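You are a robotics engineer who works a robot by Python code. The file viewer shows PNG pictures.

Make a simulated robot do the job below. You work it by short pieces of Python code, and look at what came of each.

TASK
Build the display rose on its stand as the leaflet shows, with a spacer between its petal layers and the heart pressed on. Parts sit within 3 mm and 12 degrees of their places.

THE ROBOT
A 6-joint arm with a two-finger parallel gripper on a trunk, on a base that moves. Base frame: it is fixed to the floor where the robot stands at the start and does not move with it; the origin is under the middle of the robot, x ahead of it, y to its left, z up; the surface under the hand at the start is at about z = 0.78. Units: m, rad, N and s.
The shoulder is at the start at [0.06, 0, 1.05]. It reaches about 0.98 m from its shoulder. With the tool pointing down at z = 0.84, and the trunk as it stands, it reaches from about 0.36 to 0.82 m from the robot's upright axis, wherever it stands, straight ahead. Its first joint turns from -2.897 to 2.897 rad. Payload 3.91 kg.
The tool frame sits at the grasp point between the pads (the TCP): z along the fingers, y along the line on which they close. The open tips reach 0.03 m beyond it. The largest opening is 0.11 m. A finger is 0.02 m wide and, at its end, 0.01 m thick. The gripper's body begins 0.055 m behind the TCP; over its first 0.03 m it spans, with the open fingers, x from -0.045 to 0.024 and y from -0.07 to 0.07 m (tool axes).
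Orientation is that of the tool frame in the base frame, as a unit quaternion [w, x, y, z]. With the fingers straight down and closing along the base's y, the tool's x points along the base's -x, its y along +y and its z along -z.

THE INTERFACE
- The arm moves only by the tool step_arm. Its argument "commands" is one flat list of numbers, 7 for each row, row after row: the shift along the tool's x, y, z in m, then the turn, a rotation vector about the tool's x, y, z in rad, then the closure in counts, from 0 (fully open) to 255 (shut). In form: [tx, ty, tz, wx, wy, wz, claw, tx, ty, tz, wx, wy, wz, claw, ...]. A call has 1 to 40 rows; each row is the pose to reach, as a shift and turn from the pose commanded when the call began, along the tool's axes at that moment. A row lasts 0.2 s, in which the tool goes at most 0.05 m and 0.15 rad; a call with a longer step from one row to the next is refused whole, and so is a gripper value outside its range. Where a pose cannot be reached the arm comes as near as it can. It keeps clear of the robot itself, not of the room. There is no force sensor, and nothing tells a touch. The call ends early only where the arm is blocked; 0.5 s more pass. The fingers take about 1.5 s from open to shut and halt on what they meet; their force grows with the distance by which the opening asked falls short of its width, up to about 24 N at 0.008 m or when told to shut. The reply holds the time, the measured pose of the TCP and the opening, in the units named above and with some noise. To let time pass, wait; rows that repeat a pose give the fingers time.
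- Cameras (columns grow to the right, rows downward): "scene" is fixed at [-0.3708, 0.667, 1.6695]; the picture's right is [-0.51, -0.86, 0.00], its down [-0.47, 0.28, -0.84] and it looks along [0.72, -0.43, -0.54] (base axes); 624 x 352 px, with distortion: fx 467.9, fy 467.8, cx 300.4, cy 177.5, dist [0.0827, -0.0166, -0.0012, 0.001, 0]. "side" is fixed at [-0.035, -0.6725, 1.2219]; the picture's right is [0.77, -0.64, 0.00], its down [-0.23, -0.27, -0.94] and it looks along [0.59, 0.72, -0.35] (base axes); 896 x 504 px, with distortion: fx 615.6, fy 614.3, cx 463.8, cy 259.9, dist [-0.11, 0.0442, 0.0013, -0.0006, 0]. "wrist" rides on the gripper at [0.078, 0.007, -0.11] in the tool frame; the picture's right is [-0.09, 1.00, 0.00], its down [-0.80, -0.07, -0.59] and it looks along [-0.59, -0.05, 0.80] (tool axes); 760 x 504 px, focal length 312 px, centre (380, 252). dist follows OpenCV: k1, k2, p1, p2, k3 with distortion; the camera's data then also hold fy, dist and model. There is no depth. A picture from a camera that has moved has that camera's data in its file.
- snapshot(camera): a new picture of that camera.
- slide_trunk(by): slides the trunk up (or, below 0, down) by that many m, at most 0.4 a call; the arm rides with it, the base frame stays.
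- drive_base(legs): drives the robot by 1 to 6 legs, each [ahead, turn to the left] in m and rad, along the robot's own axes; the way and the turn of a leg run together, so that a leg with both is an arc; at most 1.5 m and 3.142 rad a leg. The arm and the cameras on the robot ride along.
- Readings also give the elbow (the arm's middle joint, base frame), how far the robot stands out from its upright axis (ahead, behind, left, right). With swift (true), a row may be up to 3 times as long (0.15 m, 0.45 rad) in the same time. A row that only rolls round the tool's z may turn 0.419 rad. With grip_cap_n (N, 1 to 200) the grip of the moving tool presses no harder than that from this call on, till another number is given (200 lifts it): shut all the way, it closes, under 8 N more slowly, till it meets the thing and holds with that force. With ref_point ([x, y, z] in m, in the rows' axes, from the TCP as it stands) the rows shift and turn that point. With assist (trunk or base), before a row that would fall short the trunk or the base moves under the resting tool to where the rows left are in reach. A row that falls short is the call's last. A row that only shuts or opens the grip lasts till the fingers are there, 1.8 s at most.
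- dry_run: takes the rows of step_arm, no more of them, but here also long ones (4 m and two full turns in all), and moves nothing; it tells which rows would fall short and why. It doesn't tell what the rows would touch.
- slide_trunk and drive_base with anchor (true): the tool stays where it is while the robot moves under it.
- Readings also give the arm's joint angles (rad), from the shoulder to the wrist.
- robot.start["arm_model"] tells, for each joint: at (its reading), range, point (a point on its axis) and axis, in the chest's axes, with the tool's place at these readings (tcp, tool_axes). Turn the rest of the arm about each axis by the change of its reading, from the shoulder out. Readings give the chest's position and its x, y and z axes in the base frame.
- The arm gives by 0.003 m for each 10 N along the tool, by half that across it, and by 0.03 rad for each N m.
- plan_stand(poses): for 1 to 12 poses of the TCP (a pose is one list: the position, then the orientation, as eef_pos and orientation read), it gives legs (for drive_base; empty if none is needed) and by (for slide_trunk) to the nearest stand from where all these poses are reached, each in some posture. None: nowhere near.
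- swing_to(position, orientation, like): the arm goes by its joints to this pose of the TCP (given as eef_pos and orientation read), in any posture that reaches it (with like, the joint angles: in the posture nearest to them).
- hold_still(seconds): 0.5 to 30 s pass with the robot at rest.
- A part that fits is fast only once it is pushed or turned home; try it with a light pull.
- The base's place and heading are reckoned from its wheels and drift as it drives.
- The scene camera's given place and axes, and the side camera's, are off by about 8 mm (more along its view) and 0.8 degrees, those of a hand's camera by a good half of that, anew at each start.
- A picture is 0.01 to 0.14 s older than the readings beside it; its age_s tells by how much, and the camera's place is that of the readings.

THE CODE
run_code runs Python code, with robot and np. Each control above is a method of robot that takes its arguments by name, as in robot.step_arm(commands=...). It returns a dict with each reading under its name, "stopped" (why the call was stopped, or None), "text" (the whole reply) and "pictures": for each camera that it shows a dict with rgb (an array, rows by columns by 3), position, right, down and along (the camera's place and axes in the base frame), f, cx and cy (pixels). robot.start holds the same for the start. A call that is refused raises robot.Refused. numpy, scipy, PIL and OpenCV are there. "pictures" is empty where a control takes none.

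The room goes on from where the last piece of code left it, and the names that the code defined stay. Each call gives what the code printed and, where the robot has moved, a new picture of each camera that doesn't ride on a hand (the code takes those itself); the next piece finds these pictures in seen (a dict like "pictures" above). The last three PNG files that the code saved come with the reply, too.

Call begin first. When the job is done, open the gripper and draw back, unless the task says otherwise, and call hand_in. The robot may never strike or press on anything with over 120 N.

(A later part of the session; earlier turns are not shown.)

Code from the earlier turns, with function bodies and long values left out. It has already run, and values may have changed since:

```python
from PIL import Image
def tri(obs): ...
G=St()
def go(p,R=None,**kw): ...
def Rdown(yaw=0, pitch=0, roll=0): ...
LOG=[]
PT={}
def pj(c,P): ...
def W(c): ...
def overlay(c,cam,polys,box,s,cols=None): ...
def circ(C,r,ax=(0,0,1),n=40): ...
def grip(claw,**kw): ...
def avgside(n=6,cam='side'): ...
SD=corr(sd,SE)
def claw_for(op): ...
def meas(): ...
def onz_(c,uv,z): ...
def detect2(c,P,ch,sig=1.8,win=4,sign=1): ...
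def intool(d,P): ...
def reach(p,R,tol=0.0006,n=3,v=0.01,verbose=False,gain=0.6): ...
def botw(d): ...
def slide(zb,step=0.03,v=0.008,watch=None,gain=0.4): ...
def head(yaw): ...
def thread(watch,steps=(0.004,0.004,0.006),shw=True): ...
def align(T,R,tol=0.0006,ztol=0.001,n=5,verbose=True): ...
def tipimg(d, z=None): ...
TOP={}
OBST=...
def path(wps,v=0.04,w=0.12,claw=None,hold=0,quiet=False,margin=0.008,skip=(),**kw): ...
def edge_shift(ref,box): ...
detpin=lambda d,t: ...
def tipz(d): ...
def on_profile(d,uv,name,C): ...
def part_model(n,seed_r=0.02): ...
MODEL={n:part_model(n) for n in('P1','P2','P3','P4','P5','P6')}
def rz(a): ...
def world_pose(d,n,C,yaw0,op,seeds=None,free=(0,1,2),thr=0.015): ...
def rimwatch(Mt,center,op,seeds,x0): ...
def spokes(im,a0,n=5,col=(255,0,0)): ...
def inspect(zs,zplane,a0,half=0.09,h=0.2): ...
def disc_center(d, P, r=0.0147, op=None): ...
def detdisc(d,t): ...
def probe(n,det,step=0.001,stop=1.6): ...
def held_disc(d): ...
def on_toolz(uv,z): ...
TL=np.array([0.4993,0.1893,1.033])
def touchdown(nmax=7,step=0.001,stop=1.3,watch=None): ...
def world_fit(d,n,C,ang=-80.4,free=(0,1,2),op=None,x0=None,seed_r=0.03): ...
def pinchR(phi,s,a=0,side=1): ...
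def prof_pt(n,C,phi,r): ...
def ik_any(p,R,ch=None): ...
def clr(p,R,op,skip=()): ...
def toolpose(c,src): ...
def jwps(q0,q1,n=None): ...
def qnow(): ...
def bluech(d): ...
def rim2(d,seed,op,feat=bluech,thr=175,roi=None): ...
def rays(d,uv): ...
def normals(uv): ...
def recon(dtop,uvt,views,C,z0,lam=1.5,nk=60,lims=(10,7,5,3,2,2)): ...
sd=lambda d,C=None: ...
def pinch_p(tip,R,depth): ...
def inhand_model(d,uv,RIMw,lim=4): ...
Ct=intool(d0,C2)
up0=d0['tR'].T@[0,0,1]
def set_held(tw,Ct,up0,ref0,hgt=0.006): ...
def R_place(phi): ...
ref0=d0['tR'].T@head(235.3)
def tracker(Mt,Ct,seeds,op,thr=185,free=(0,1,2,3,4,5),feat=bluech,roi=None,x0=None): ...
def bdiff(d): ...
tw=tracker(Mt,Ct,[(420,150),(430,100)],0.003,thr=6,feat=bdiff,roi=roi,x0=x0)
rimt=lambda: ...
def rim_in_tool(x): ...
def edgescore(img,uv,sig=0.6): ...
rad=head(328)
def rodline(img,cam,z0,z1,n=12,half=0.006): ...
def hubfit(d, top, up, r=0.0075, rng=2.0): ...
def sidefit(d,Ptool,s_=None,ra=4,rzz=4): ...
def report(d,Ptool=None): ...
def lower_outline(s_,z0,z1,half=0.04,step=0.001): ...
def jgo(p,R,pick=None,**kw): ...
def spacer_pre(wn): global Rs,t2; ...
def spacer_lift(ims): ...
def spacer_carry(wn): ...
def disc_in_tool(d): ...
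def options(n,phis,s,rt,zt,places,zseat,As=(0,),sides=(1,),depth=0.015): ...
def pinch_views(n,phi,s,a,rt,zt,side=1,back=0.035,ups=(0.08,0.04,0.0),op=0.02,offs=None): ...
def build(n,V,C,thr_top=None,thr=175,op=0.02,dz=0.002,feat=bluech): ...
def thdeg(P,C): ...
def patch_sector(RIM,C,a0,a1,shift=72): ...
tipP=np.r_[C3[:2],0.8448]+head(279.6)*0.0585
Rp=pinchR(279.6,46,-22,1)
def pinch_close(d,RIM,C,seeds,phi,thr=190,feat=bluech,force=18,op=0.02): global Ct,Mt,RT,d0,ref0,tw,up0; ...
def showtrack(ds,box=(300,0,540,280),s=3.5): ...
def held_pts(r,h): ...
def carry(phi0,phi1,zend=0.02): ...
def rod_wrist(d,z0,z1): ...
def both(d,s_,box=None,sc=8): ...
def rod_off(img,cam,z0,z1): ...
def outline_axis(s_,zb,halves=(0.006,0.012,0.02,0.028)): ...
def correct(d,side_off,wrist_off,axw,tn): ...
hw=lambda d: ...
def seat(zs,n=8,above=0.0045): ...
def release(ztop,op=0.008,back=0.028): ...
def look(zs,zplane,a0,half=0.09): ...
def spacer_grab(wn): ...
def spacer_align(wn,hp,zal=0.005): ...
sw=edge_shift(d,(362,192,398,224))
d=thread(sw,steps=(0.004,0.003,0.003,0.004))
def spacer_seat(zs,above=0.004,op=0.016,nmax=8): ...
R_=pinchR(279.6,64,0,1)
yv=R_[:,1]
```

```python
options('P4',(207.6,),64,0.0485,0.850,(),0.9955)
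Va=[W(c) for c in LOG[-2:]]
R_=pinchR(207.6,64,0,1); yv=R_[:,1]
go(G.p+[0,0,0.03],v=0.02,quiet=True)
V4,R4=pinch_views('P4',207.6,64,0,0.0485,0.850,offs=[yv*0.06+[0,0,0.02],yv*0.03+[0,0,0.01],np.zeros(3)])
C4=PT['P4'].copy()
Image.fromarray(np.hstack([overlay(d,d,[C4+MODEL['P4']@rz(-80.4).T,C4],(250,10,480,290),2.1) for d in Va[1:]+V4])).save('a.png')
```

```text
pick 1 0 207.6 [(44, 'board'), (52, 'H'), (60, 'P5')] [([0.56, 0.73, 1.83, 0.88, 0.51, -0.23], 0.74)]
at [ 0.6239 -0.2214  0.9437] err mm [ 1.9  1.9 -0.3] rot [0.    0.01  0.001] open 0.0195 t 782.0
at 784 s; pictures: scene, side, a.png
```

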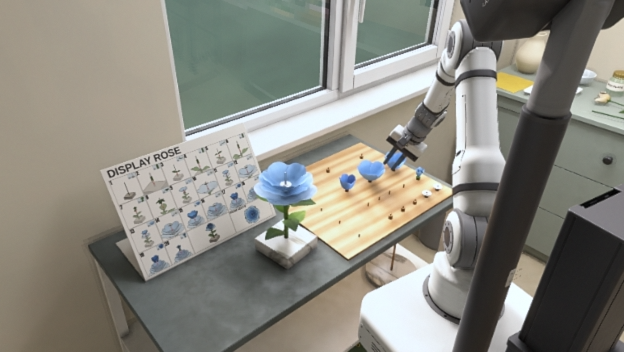

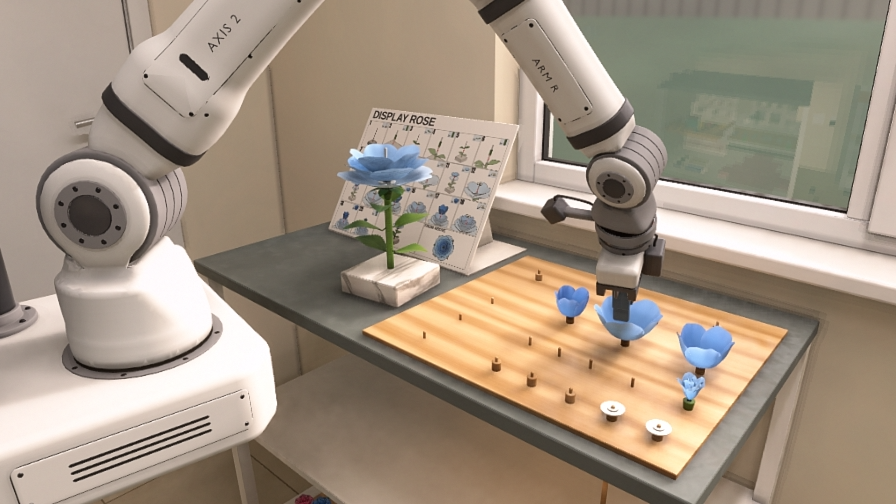

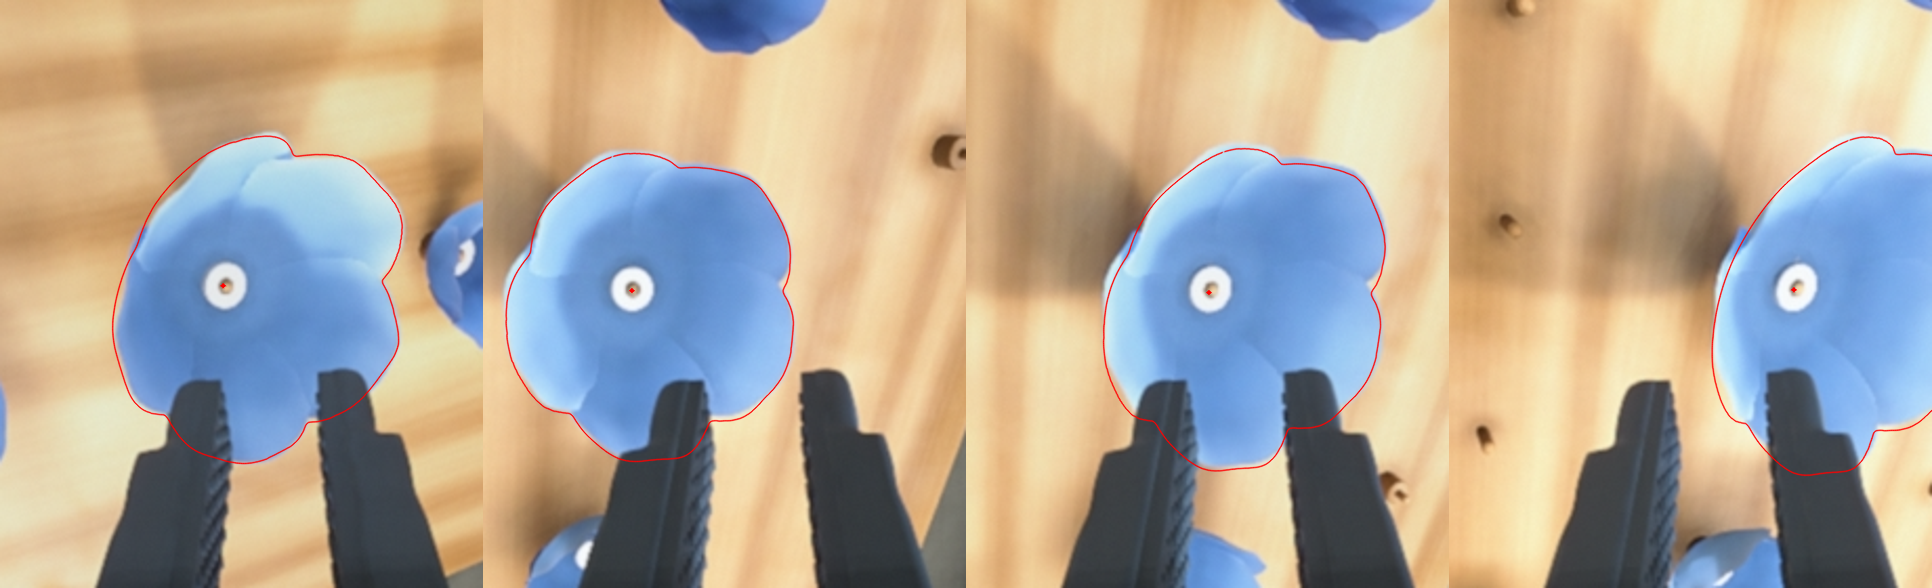

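```python
def build(n,V,C0,op=0.02,dz=0.002,thr=-12):
    Cn,res=tri([(d,detect2(d,C0,2,sig=1.8,win=3)) for d in V]); print('hub',Cn,res.round(4))
    dt=dict(TOP[n]); Ct_=onz_(dt,detpin(dt,C0),Cn[2]); dt['position']=dt['position']+(Cn-Ct_); C=Cn
    sdf=lambda d:[pj(d,C+head(a)*0.012) for a in range(0,360,60)]
    uvt=rim2(dt,sdf(dt),0.11,thr=thr,feat=bdiff)
    VW=[(d,rim2(d,sdf(d),op,thr=thr,feat=bdiff)) for d in V]
    z0=np.full(len(uvt),0.848)
    o,Vr=rays(dt,uvt); P=o+Vr*((z0-o[2])/Vr[:,2])[:,None]; k=np.hypot(*(P-C)[:,:2].T)<OBST[n][1]*1.08; uvt=uvt[k]; z0=z0[k]
    RIM,rms=recon(dt,uvt,VW,C,z0,lam=1.0); print('rms',rms,len(RIM))
    rel=RIM-C; r_=np.hypot(rel[:,0],rel[:,1]); th=thdeg(RIM,C)
    o=np.argsort(th); RIM,r_,th=RIM[o],r_[o],th[o]
    print(' | '.join('%d %.1f %.1f'%(a,r_[np.abs(th-a)<2].mean()*1000,(RIM[np.abs(th-a)<2,2].mean()-0.8)*1000) for a in range(0,360,8) if (np.abs(th-a)<2).any()))
    return RIM,C
RIM4,C4=build('P4',Va+V4,PT['P4'])
Image.fromarray(np.hstack([overlay(d,d,list(RIM4[::5])+[C4],(270,40,530,260),2.5) for d in Va[1:]+V4[1:]])).save('a.png')
```

```text
hub [ 0.6403 -0.212   0.806 ] [0.0005 0.0004 0.0003 0.0003 0.0003]
rms 0.6611424778754648 544
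0 47.3 46.8 | 8 46.9 45.0 | 16 46.8 41.4 | 24 45.2 37.9 | 32 46.2 38.1 | 40 46.7 43.0 | 48 47.5 44.6 | 56 47.6 46.0 | 64 47.9 46.4 | 72 48.9 45.6 | 80 48.0 44.7 | 88 46.2 42.4 | 96 44.6 38.4 | 104 45.4 37.5 | 112 46.8 43.2 | 120 48.1 46.1 | 128 49.1 45.9 | 136 48.6 45.7 | 144 47.9 45.9 | 152 47.8 45.6 | 160 46.1 43.9 | 168 44.4 36.1 | 176 46.4 38.0 | 184 48.4 42.2 | 192 48.3 45.2 | 200 48.5 45.9 | 208 48.2 46.9 | 216 47.0 48.4 | 224 46.6 47.3 | 232 45.8 43.4 | 240 44.3 36.4 | 248 45.3 38.4 | 256 46.2 44.5 | 264 47.8 46.8 | 272 48.6 46.5 | 280 48.1 46.2 | 288 48.3 46.0 | 296 48.4 44.9 | 304 46.7 42.7 | 312 43.9 39.7 | 320 46.6 38.5 | 328 48.0 41.2 | 336 47.7 44.4 | 344 47.7 46.3 | 352 48.0 46.8
at 784 s; pictures: a.png
```

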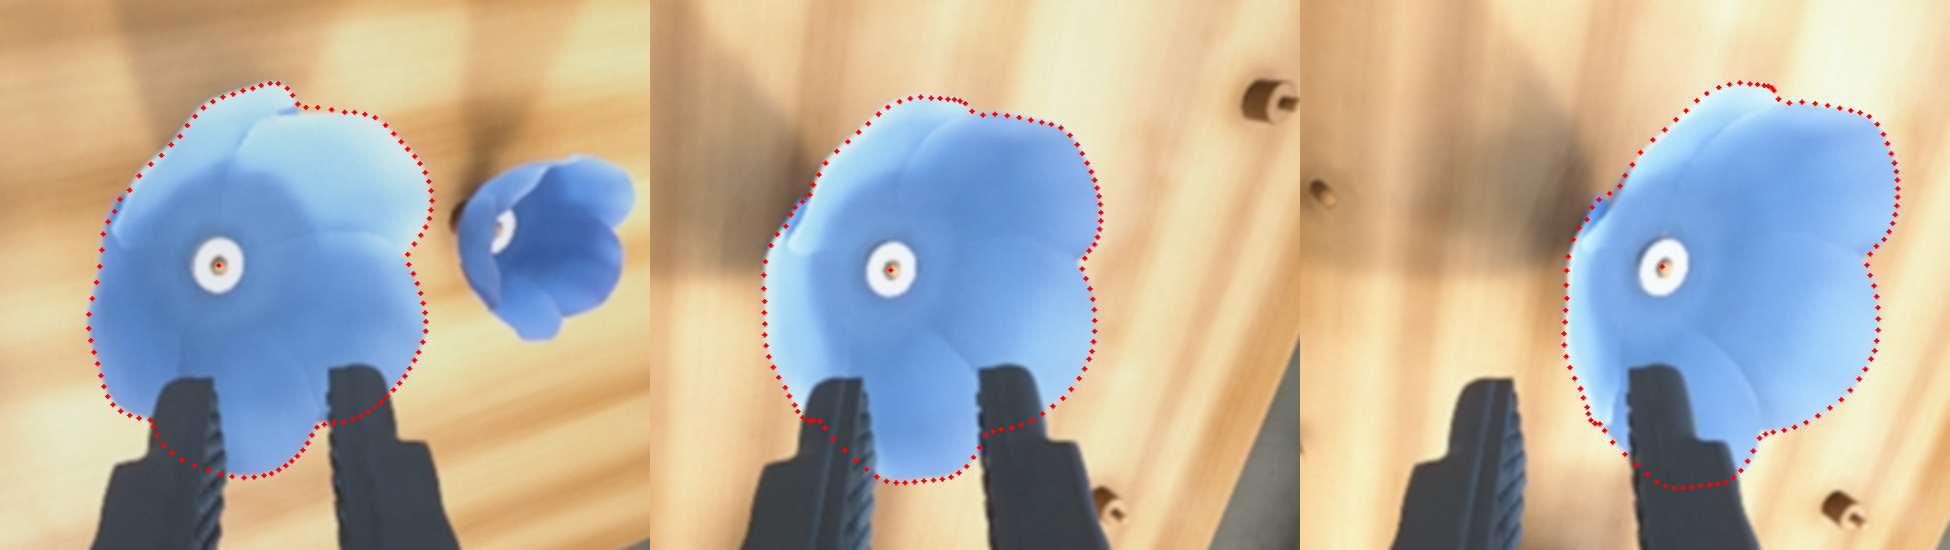

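```python
def pinch_in(n,RIM,C,phi,s,a,rt,zt,depth,box=(300,20,540,290)):
    global Rp,tipP
    G.skip={n}; tipP=np.r_[C[:2],zt]+head(phi)*rt; Rp=pinchR(phi,s,a,1)
    d=meas(); off=G.p-d['tp']
    go(pinch_p(tipP,Rp,-0.006)+off,Rp,v=0.005,w=0.04,hold=1,quiet=True)
    d=reach(pinch_p(tipP,Rp,-0.006),Rp,n=2); da=d
    go(G.p+Rp[:,2]*(depth+0.006),v=0.004,hold=1,quiet=True)
    d=reach(pinch_p(tipP,Rp,depth),Rp,n=1,verbose=True,tol=0.0009)
    print(G.last['joint angles'],intool(d,tipP))
    Image.fromarray(np.hstack([overlay(x,x,list(RIM[::8])+[tipP,C],box,4) for x in (da,d)])).save('a.png'); return d
d=pinch_in('P4',RIM4,C4,207.6,62,0,0.0477,0.8468,0.012)
```

```text
res [ 0.6  0.  -0.4] [ 1. -5.  6.]
  res [ 0.  -0.  -0.4] [ 2. -4.  6.]
[0.567, 0.726, 0.0, 1.843, 0.96, 0.513, -0.312] [0.     0.0005 0.0214]
at 788 s; pictures: scene, side, a.png
```

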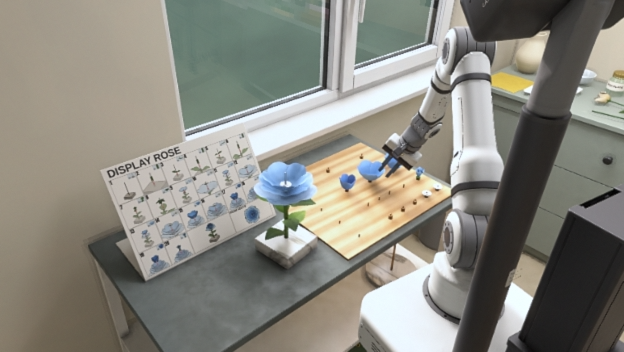

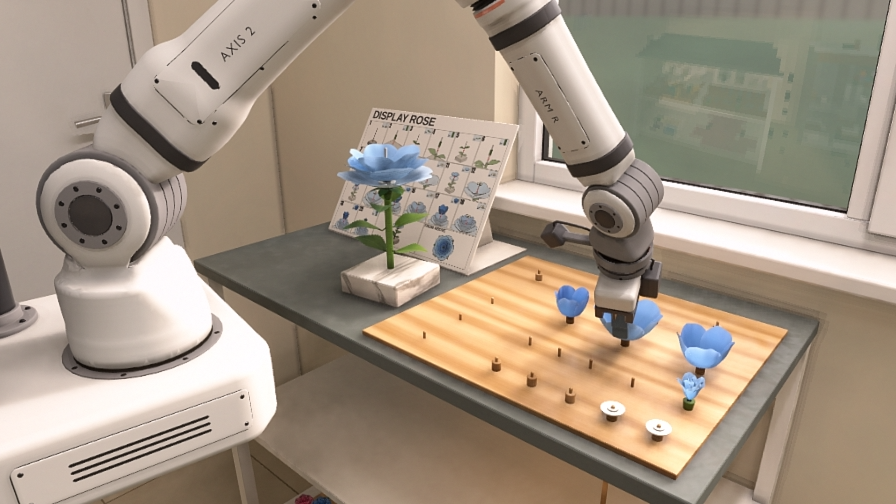

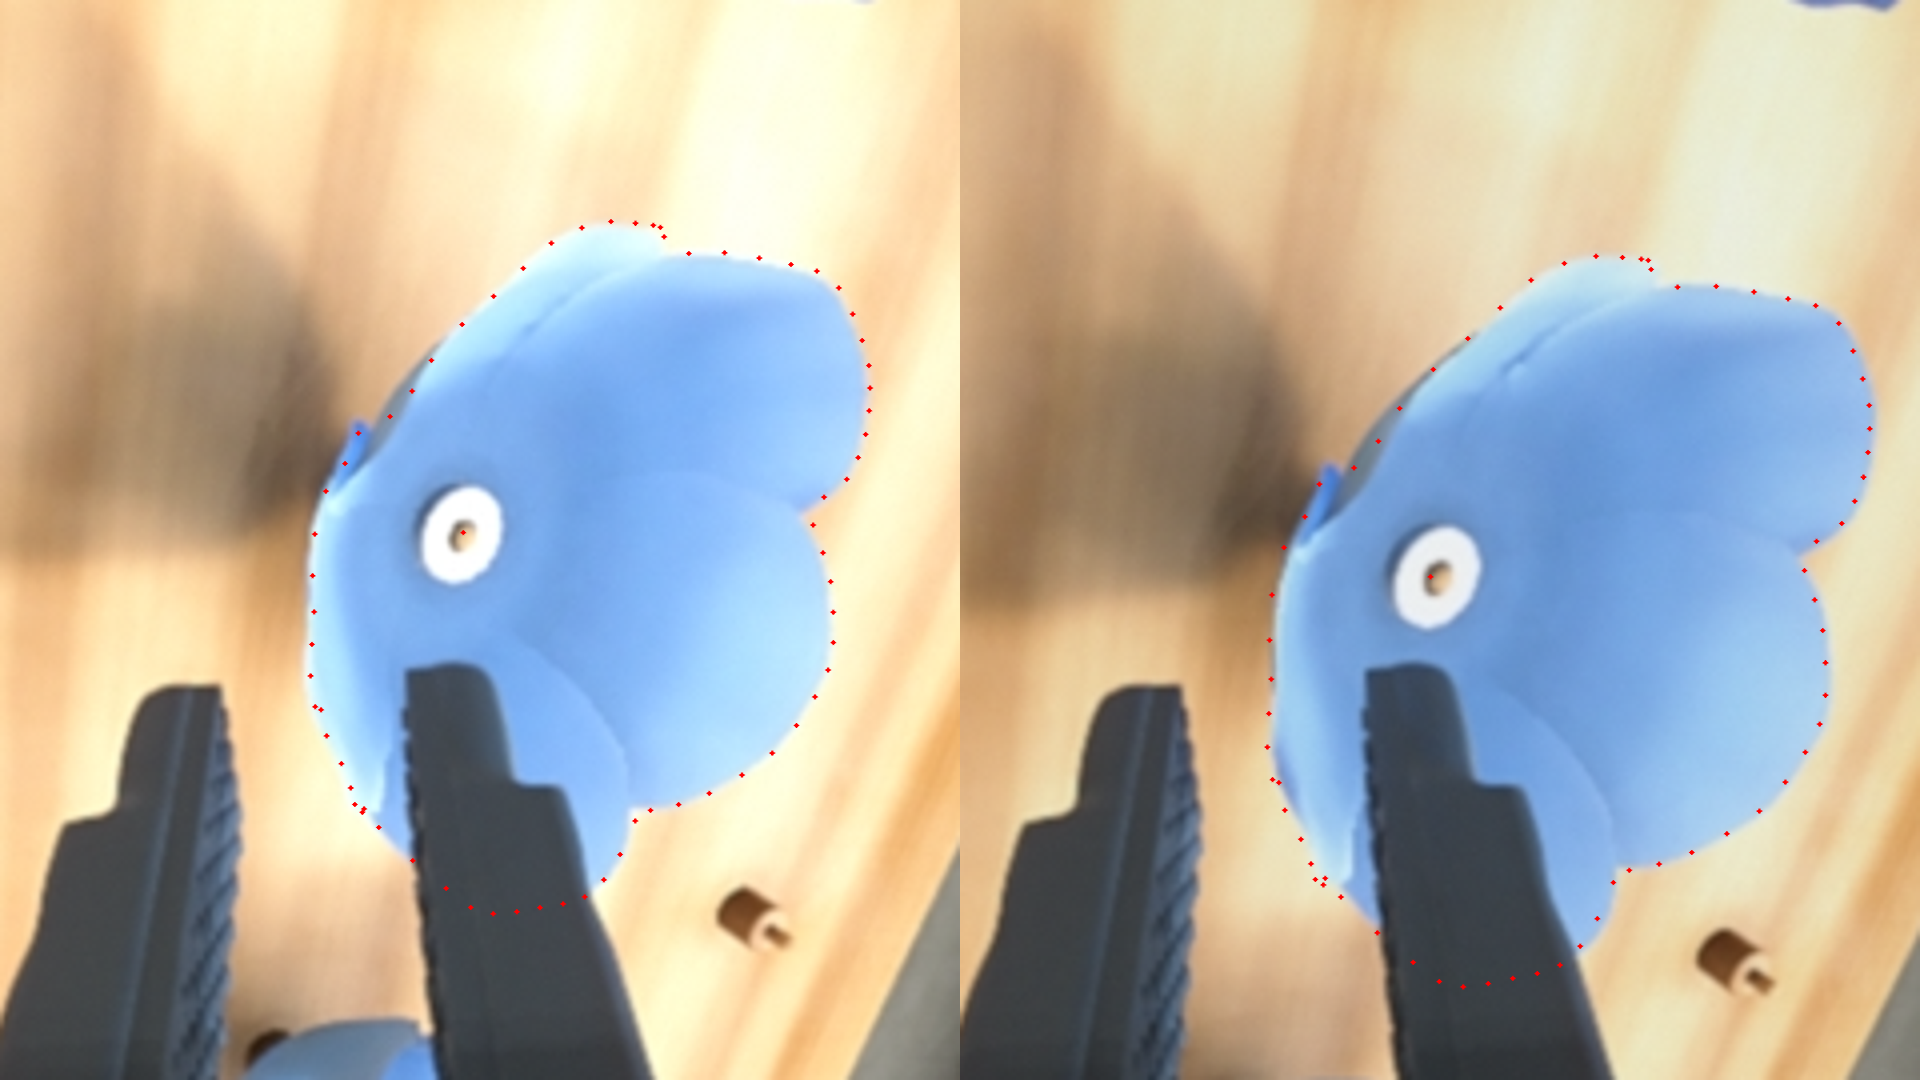

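```python
d1=pinch_close(d,RIM4,C4,[(450,130),(470,190),(400,130)],207.6,thr=-5,feat=bdiff)
print(grip(255,grip_cap_n=18)); d=meas(); print(tw(d)); showtrack([d1,d],(300,20,560,290))
```

```text
401 387
[0.0003 0.0237 0.0798] ([0.0, 0.0, 0.0], [0.0, 0.0, 0.0], 0.0, 387)
0.0098
([0.2, -0.3, 0.2], [-0.5, -0.4, -0.3], 0.13, 364)
0.0039
([-2.7, -0.2, -0.0], [-0.0, 0.5, -1.3], 0.32, 325)
0.0036
([-2.7, -0.2, 0.0], [-0.0, 0.5, -1.2], 0.32, 325)
at 792 s; pictures: scene, side, a.png
```

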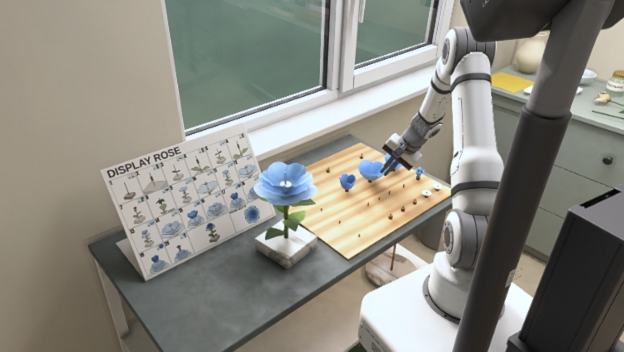

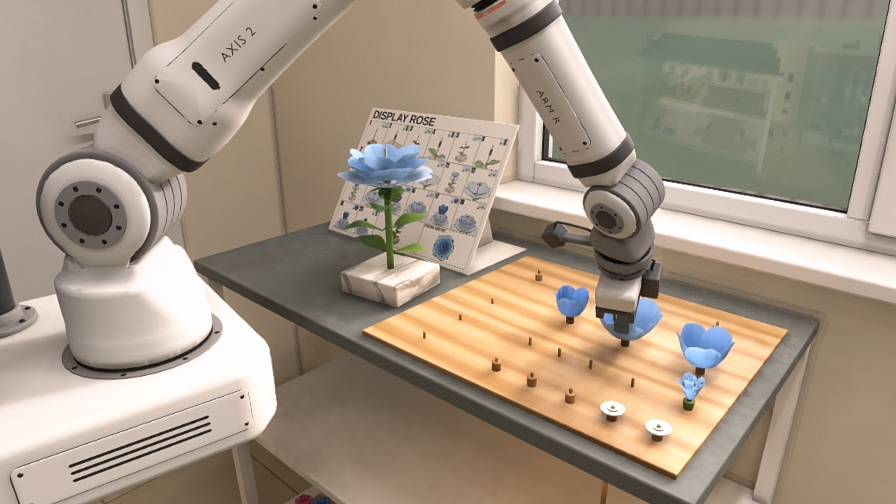

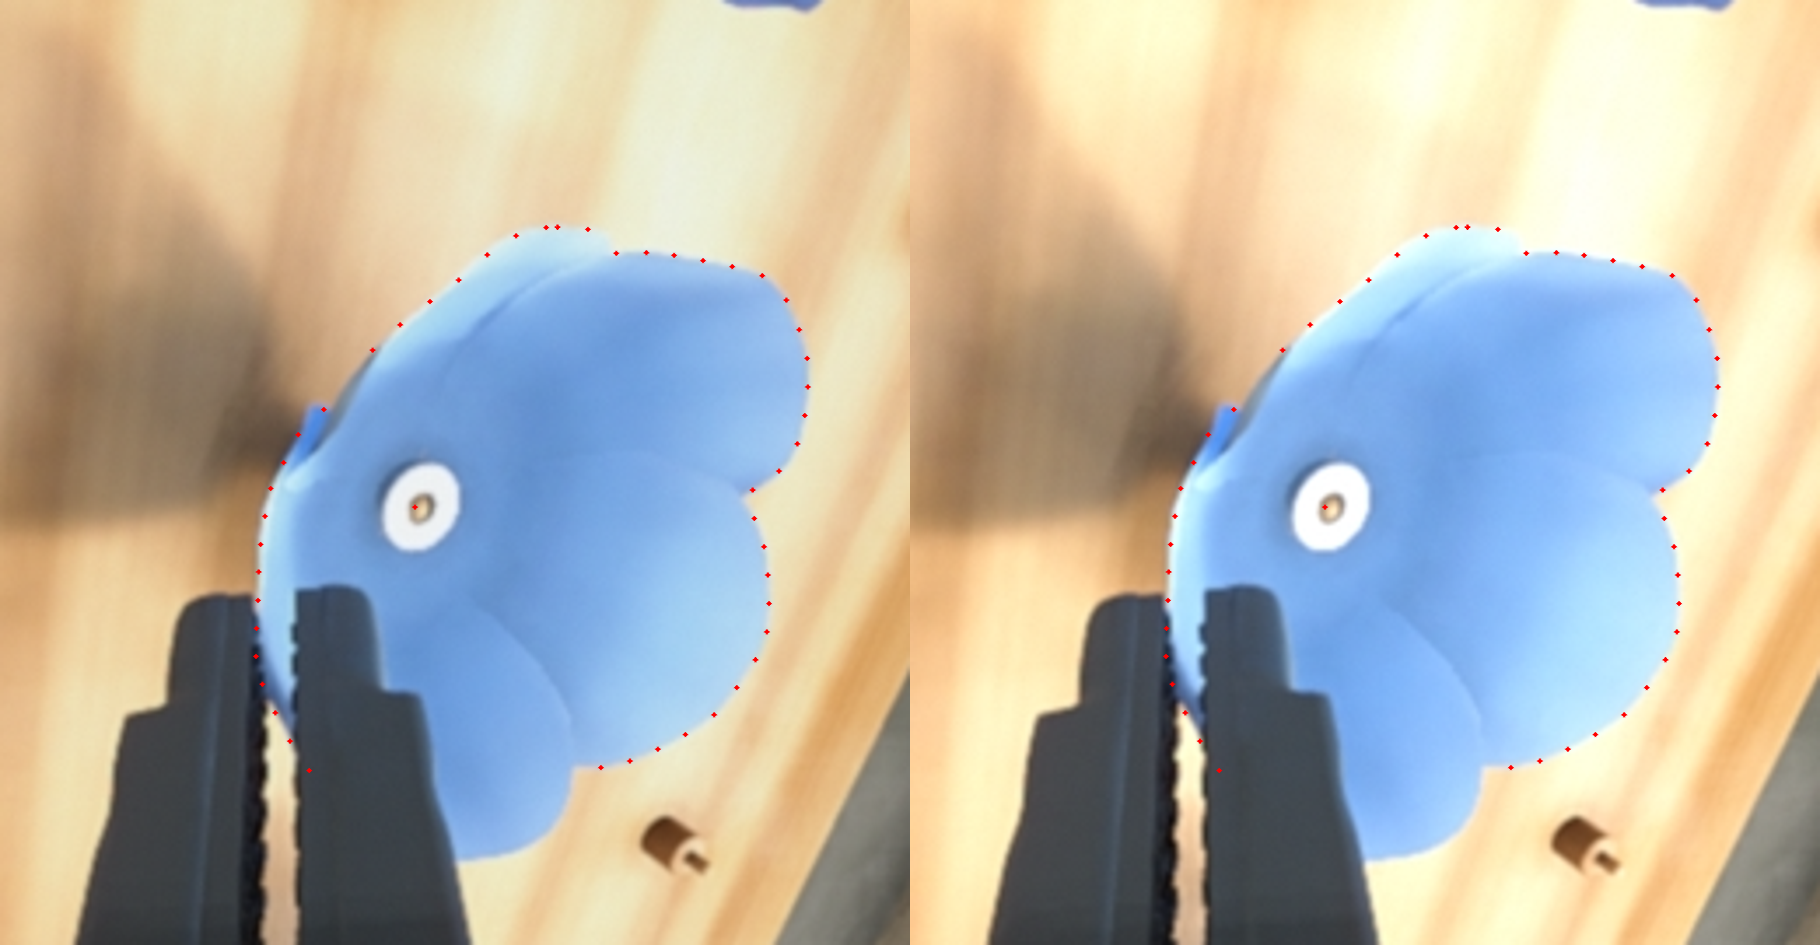

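```python
def pinch_lift(n,r,h,box=(300,20,560,290)):
    for dz in(0.003,0.004,0.006,0.04):
        go(G.p+[0,0,dz],v=0.002 if dz<0.01 else 0.008,hold=1,quiet=True); d=meas(); print(G.last['opening'],tw(d))
    for i in range(2):
        robot.hold_still(seconds=1.5); d=meas(); print(tw(d))
    set_held(tw,Ct,up0,ref0,hgt=0.007); tnew,b,_=hubfit(d,G.top,G.up); print(b)
    del OBST[n]; G.skip=set(); G.held=held_pts(r,h); showtrack([d],box); return d
d=pinch_lift('P4',0.049,0.042)
```

```text
0.0035 ([-2.6, -0.2, -0.0], [-0.0, 0.4, -1.2], 0.34, 326)
0.0035 ([-2.6, -0.3, -0.0], [-0.1, 0.5, -1.1], 0.34, 325)
0.0035 ([-2.7, -0.2, -0.0], [-0.1, 0.6, -1.0], 0.36, 325)
0.0035 ([-2.7, -0.6, -0.1], [-0.4, 0.9, -0.8], 0.36, 326)
([-2.6, -0.5, -0.1], [-0.3, 0.9, -0.8], 0.36, 326)
([-2.7, -0.6, -0.1], [-0.4, 0.9, -0.7], 0.36, 326)
[78.8687 -0.4     0.6     0.0078]
at 798 s; pictures: scene, side, a.png
```

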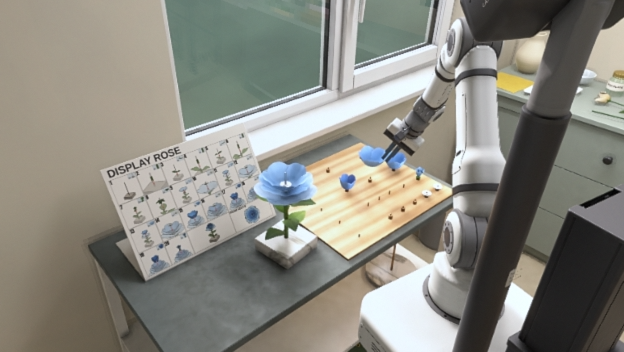

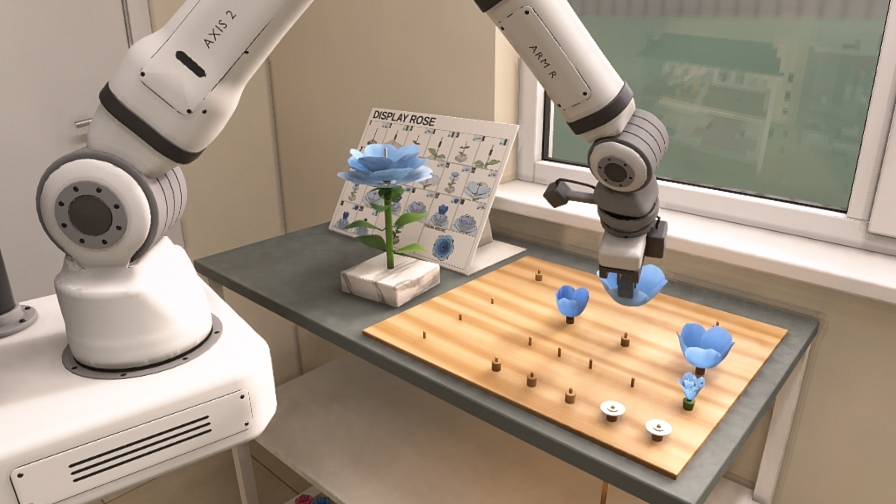

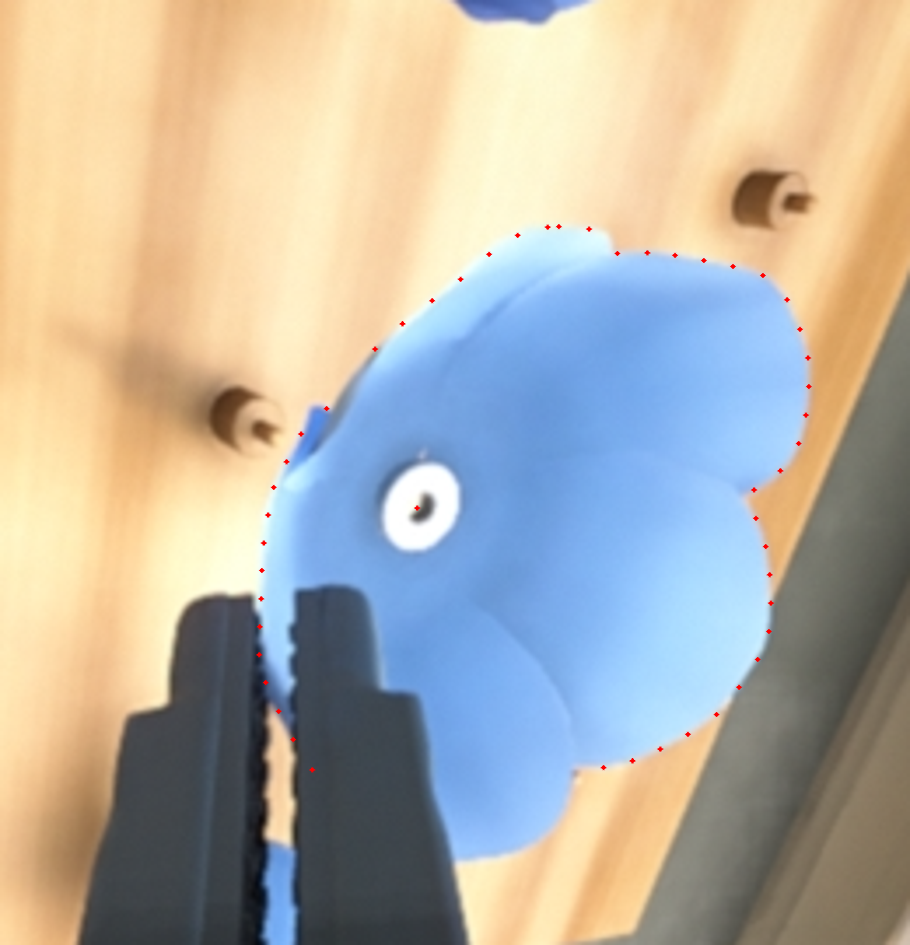

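```python
R4=carry(207.6,324.2,zend=0.034)
d=align(TL+[0,0,0.033],R4,n=2); dh=d
def survey(d,z0=1.012,z1=1.03):
    rw_,axw,wd=rod_off(d,d,z0,z1); tn,b,e1=hubfit(d,G.top,G.up)
    hw_=((d['tp']+d['tR']@tn)-TL)@axw*1000
    print('wrist: rod %.2f (w %.1f) hub %.2f'%(rw_,wd,hw_),axw.round(2),b)
    s_=avgside(6); print('side: outline',outline_axis(s_,botw(d)[2]),'rim',sidefit(d,rim_in_tool(tw.st['x']),s_)[:2],'bot',((botw(d)-TL)*1000).round(1),'along rad',((botw(d)-TL)@rad*1000).round(2))
    return s_,tn,axw
s_,tn,axw=survey(d); print('rod in side',rod_off(s_,SD,1.023,1.03)); both(d,s_)
Image.fromarray(tipimg(d)).save('b.png')
```

```text
None [-0.19  0.44  0.    1.47  0.31  1.54 -0.81] [(0.033, 'rod'), (0.034, 'rose'), (0.0539, 'P5')]
at [0.5447 0.157  1.1352] err mm [4.8 0.6 0.7] rot [-0.004  0.008 -0.   ] open 0.0036 t 806.5
  off [-4.  -1.1 -1.5] [ 5. -8. -2.]
  off [ 0.3 -1.6  0.3] [-4. -4. -3.]
  off [0.6 1.1 0.8] [-4. -3. -2.]
wrist: rod 0.04 (w 5.9) hub -1.17 [0.96 0.28 0.  ] [80.4703 -0.3     0.8     0.0075]
side: outline ([np.float64(-0.9), np.float64(-0.5), np.float64(-0.8), np.float64(-1.3)], 1.0639) rim (np.float64(-1.4), np.float64(-2.0)) bot [-0.6 -1.1 32.2] along rad 0.11
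rod in side (np.float64(-0.8796987684090725), array([ 0.8483, -0.5296,  0.    ]), np.float64(7.387918441000167))
at 808 s; pictures: scene, side, a.png, b.png
```

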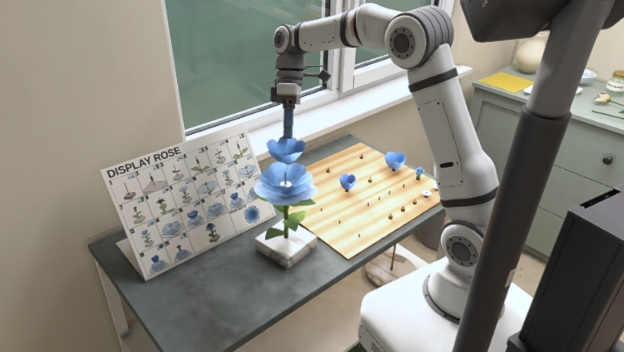

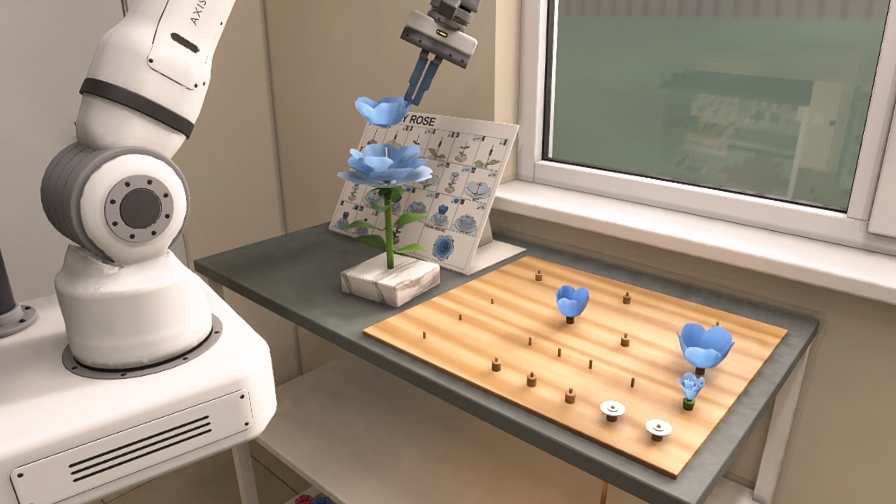

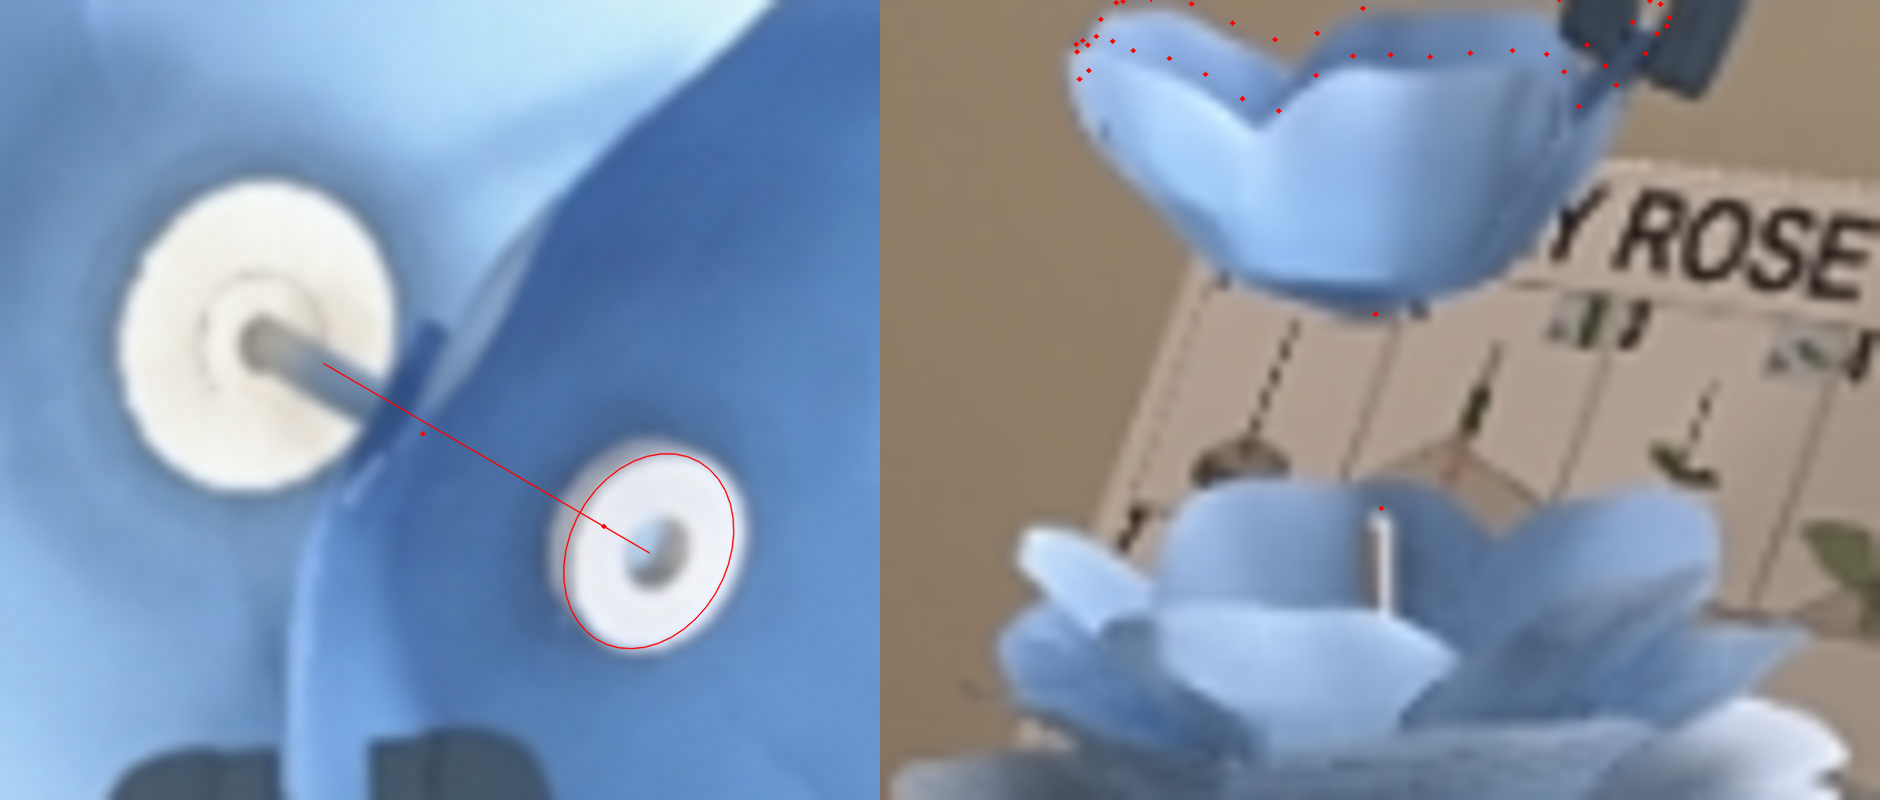

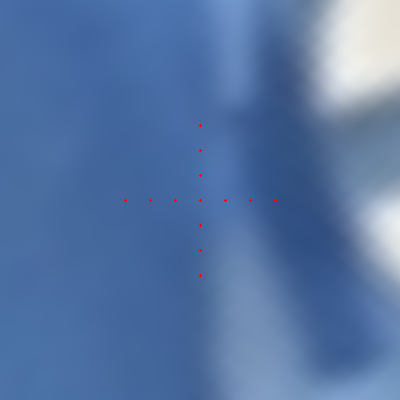

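```python
correct(d,-0.1,-1.2,axw,tn)
G.skip={'rod','rose'}
go(G.p-[0,0,0.02],v=0.008,quiet=True)
d=align(TL+[0,0,0.003],R4,n=4,tol=0.0005)
d=thread(hw,steps=(0.003,0.003,0.003,0.004))
```

```text
hub-rod [-0.8903 -1.236 ]
top [0.0002 0.0253 0.0779] botz 1.0664912678579734
  off [  0.6   0.7 -12.4] [-4. -3. -2.]
  off [ 0.2 -0.7  1.6] [-3. -4. -2.]
  off [ 0.8  0.2 -0.2] [-4. -3. -2.]
  off [ 0.6  0.2 -1.1] [-3. -4. -1.]
  off [ 0.9  0.8 -0.2] [-3. -3. -2.]
[0.0, 0.0]
[-1.4 -2.3  0.7] [0.0, 0.0] 0.0034
[-0.6 -1.8 -2.7] [-0.1, 0.8] 0.0034
[-0.6 -0.8 -5.9] [0.3, 0.0] 0.0034
[-0.2 -1.7 -9.7] [0.2, 0.2] 0.0036
at 815 s; pictures: scene, side, a.png
```

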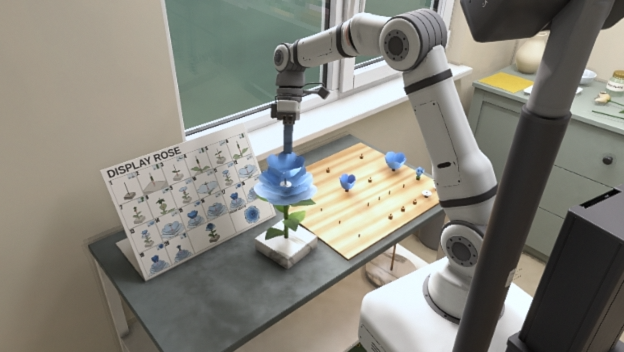

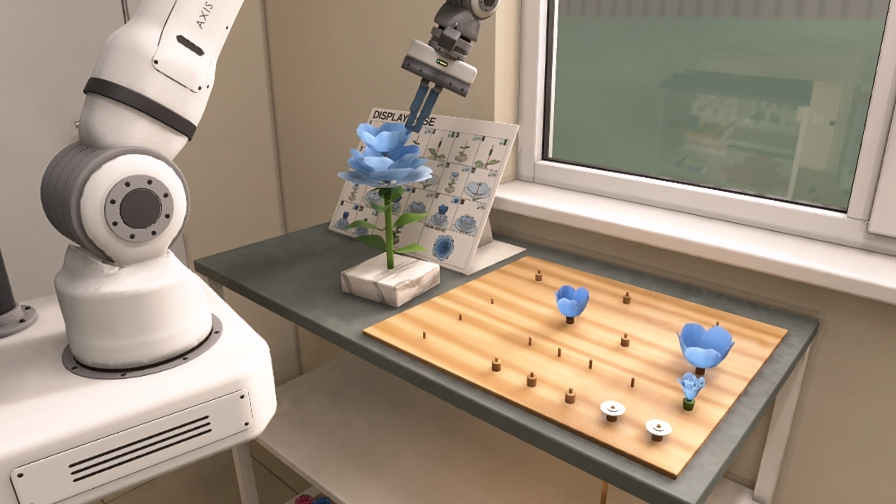

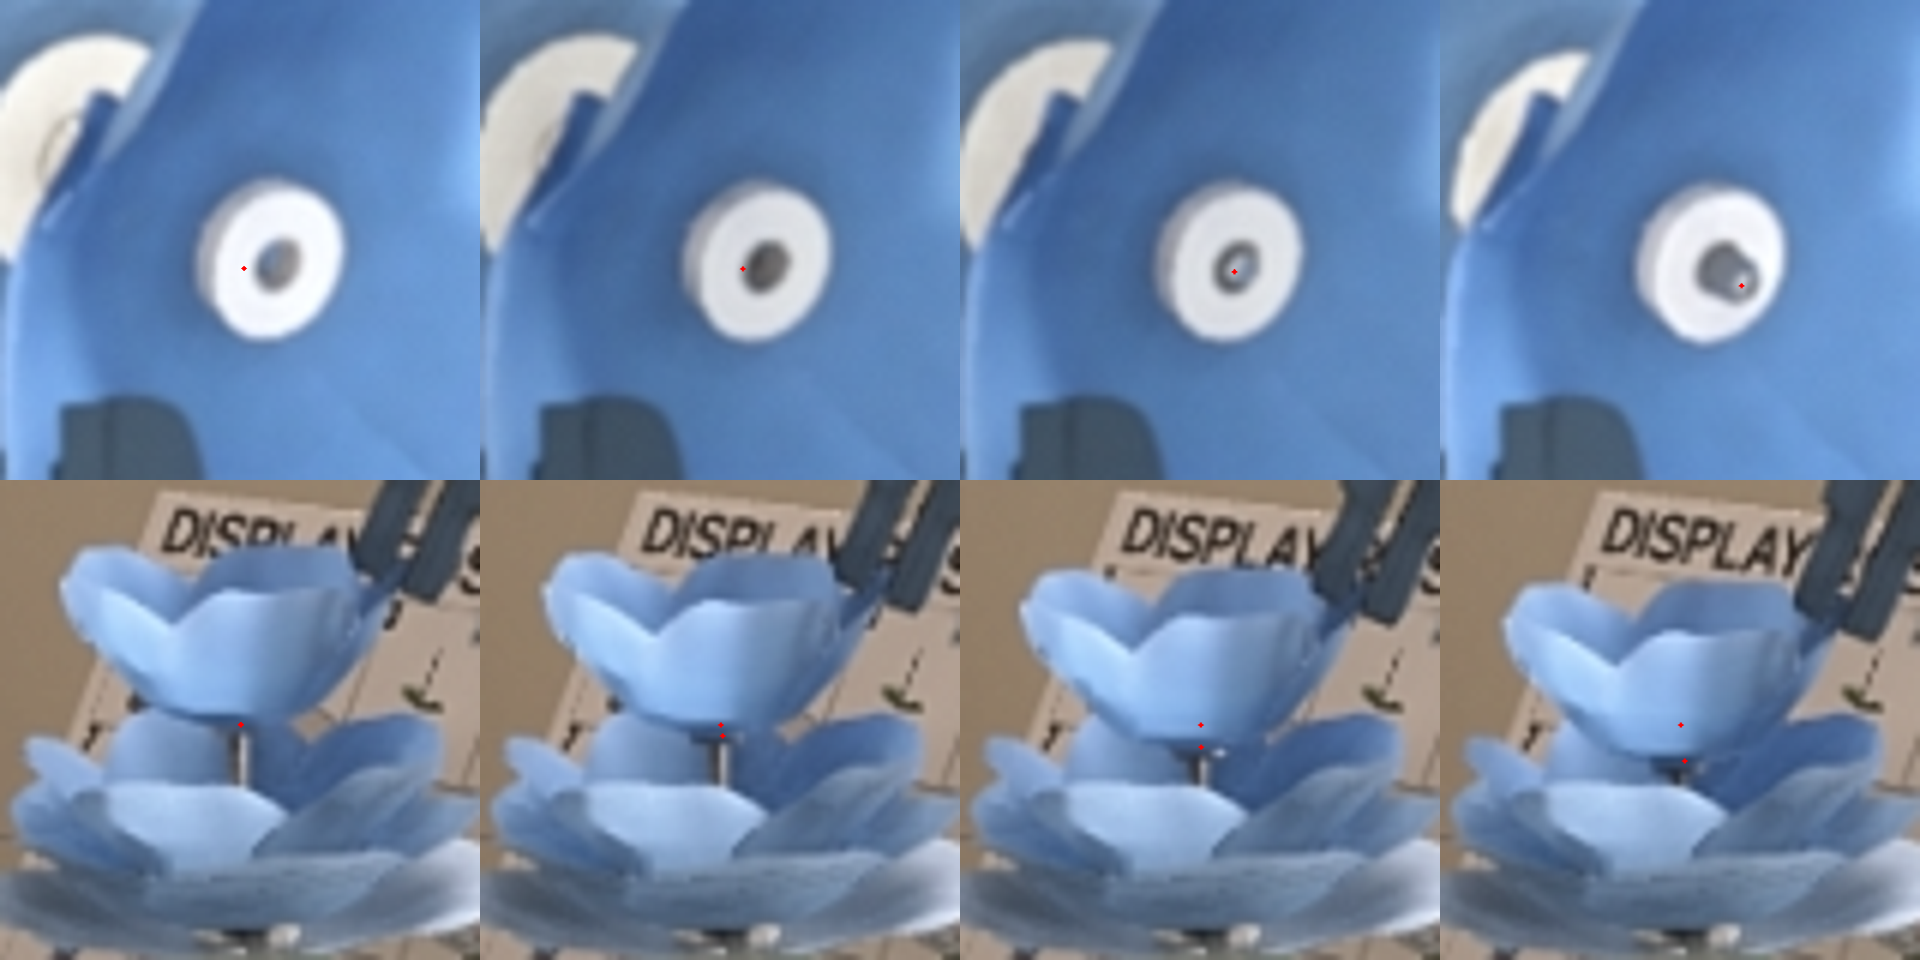

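```python
go(G.p+[0.0002,0.0008,-0.003],v=0.002,hold=1,quiet=True)
d=slide(0.9955+0.0045,step=0.011,v=0.004,watch=hw,gain=0.15)
s_=avgside(4)
Image.fromarray(np.hstack([overlay(d,d,[botw(d)],(260,40,540,320),3),overlay(s_,SD,[botw(d)],(350,115,450,185),11.99)[:840] if False else np.array(Image.fromarray(s_['rgb'][115:185,355:450]).resize((1140,840),Image.BICUBIC))])).save('a.png')
```

```text
z 1.0089 off [-0.7  0.4] cmd [-2.3 -1.6] 0.0034 [0.1, -0.2]
z 1.0008 off [ 0.3 -0.8] cmd [-2.2 -1.7] 0.0034 [-0.2, 0.2]
at 818 s; pictures: scene, side, a.png
```

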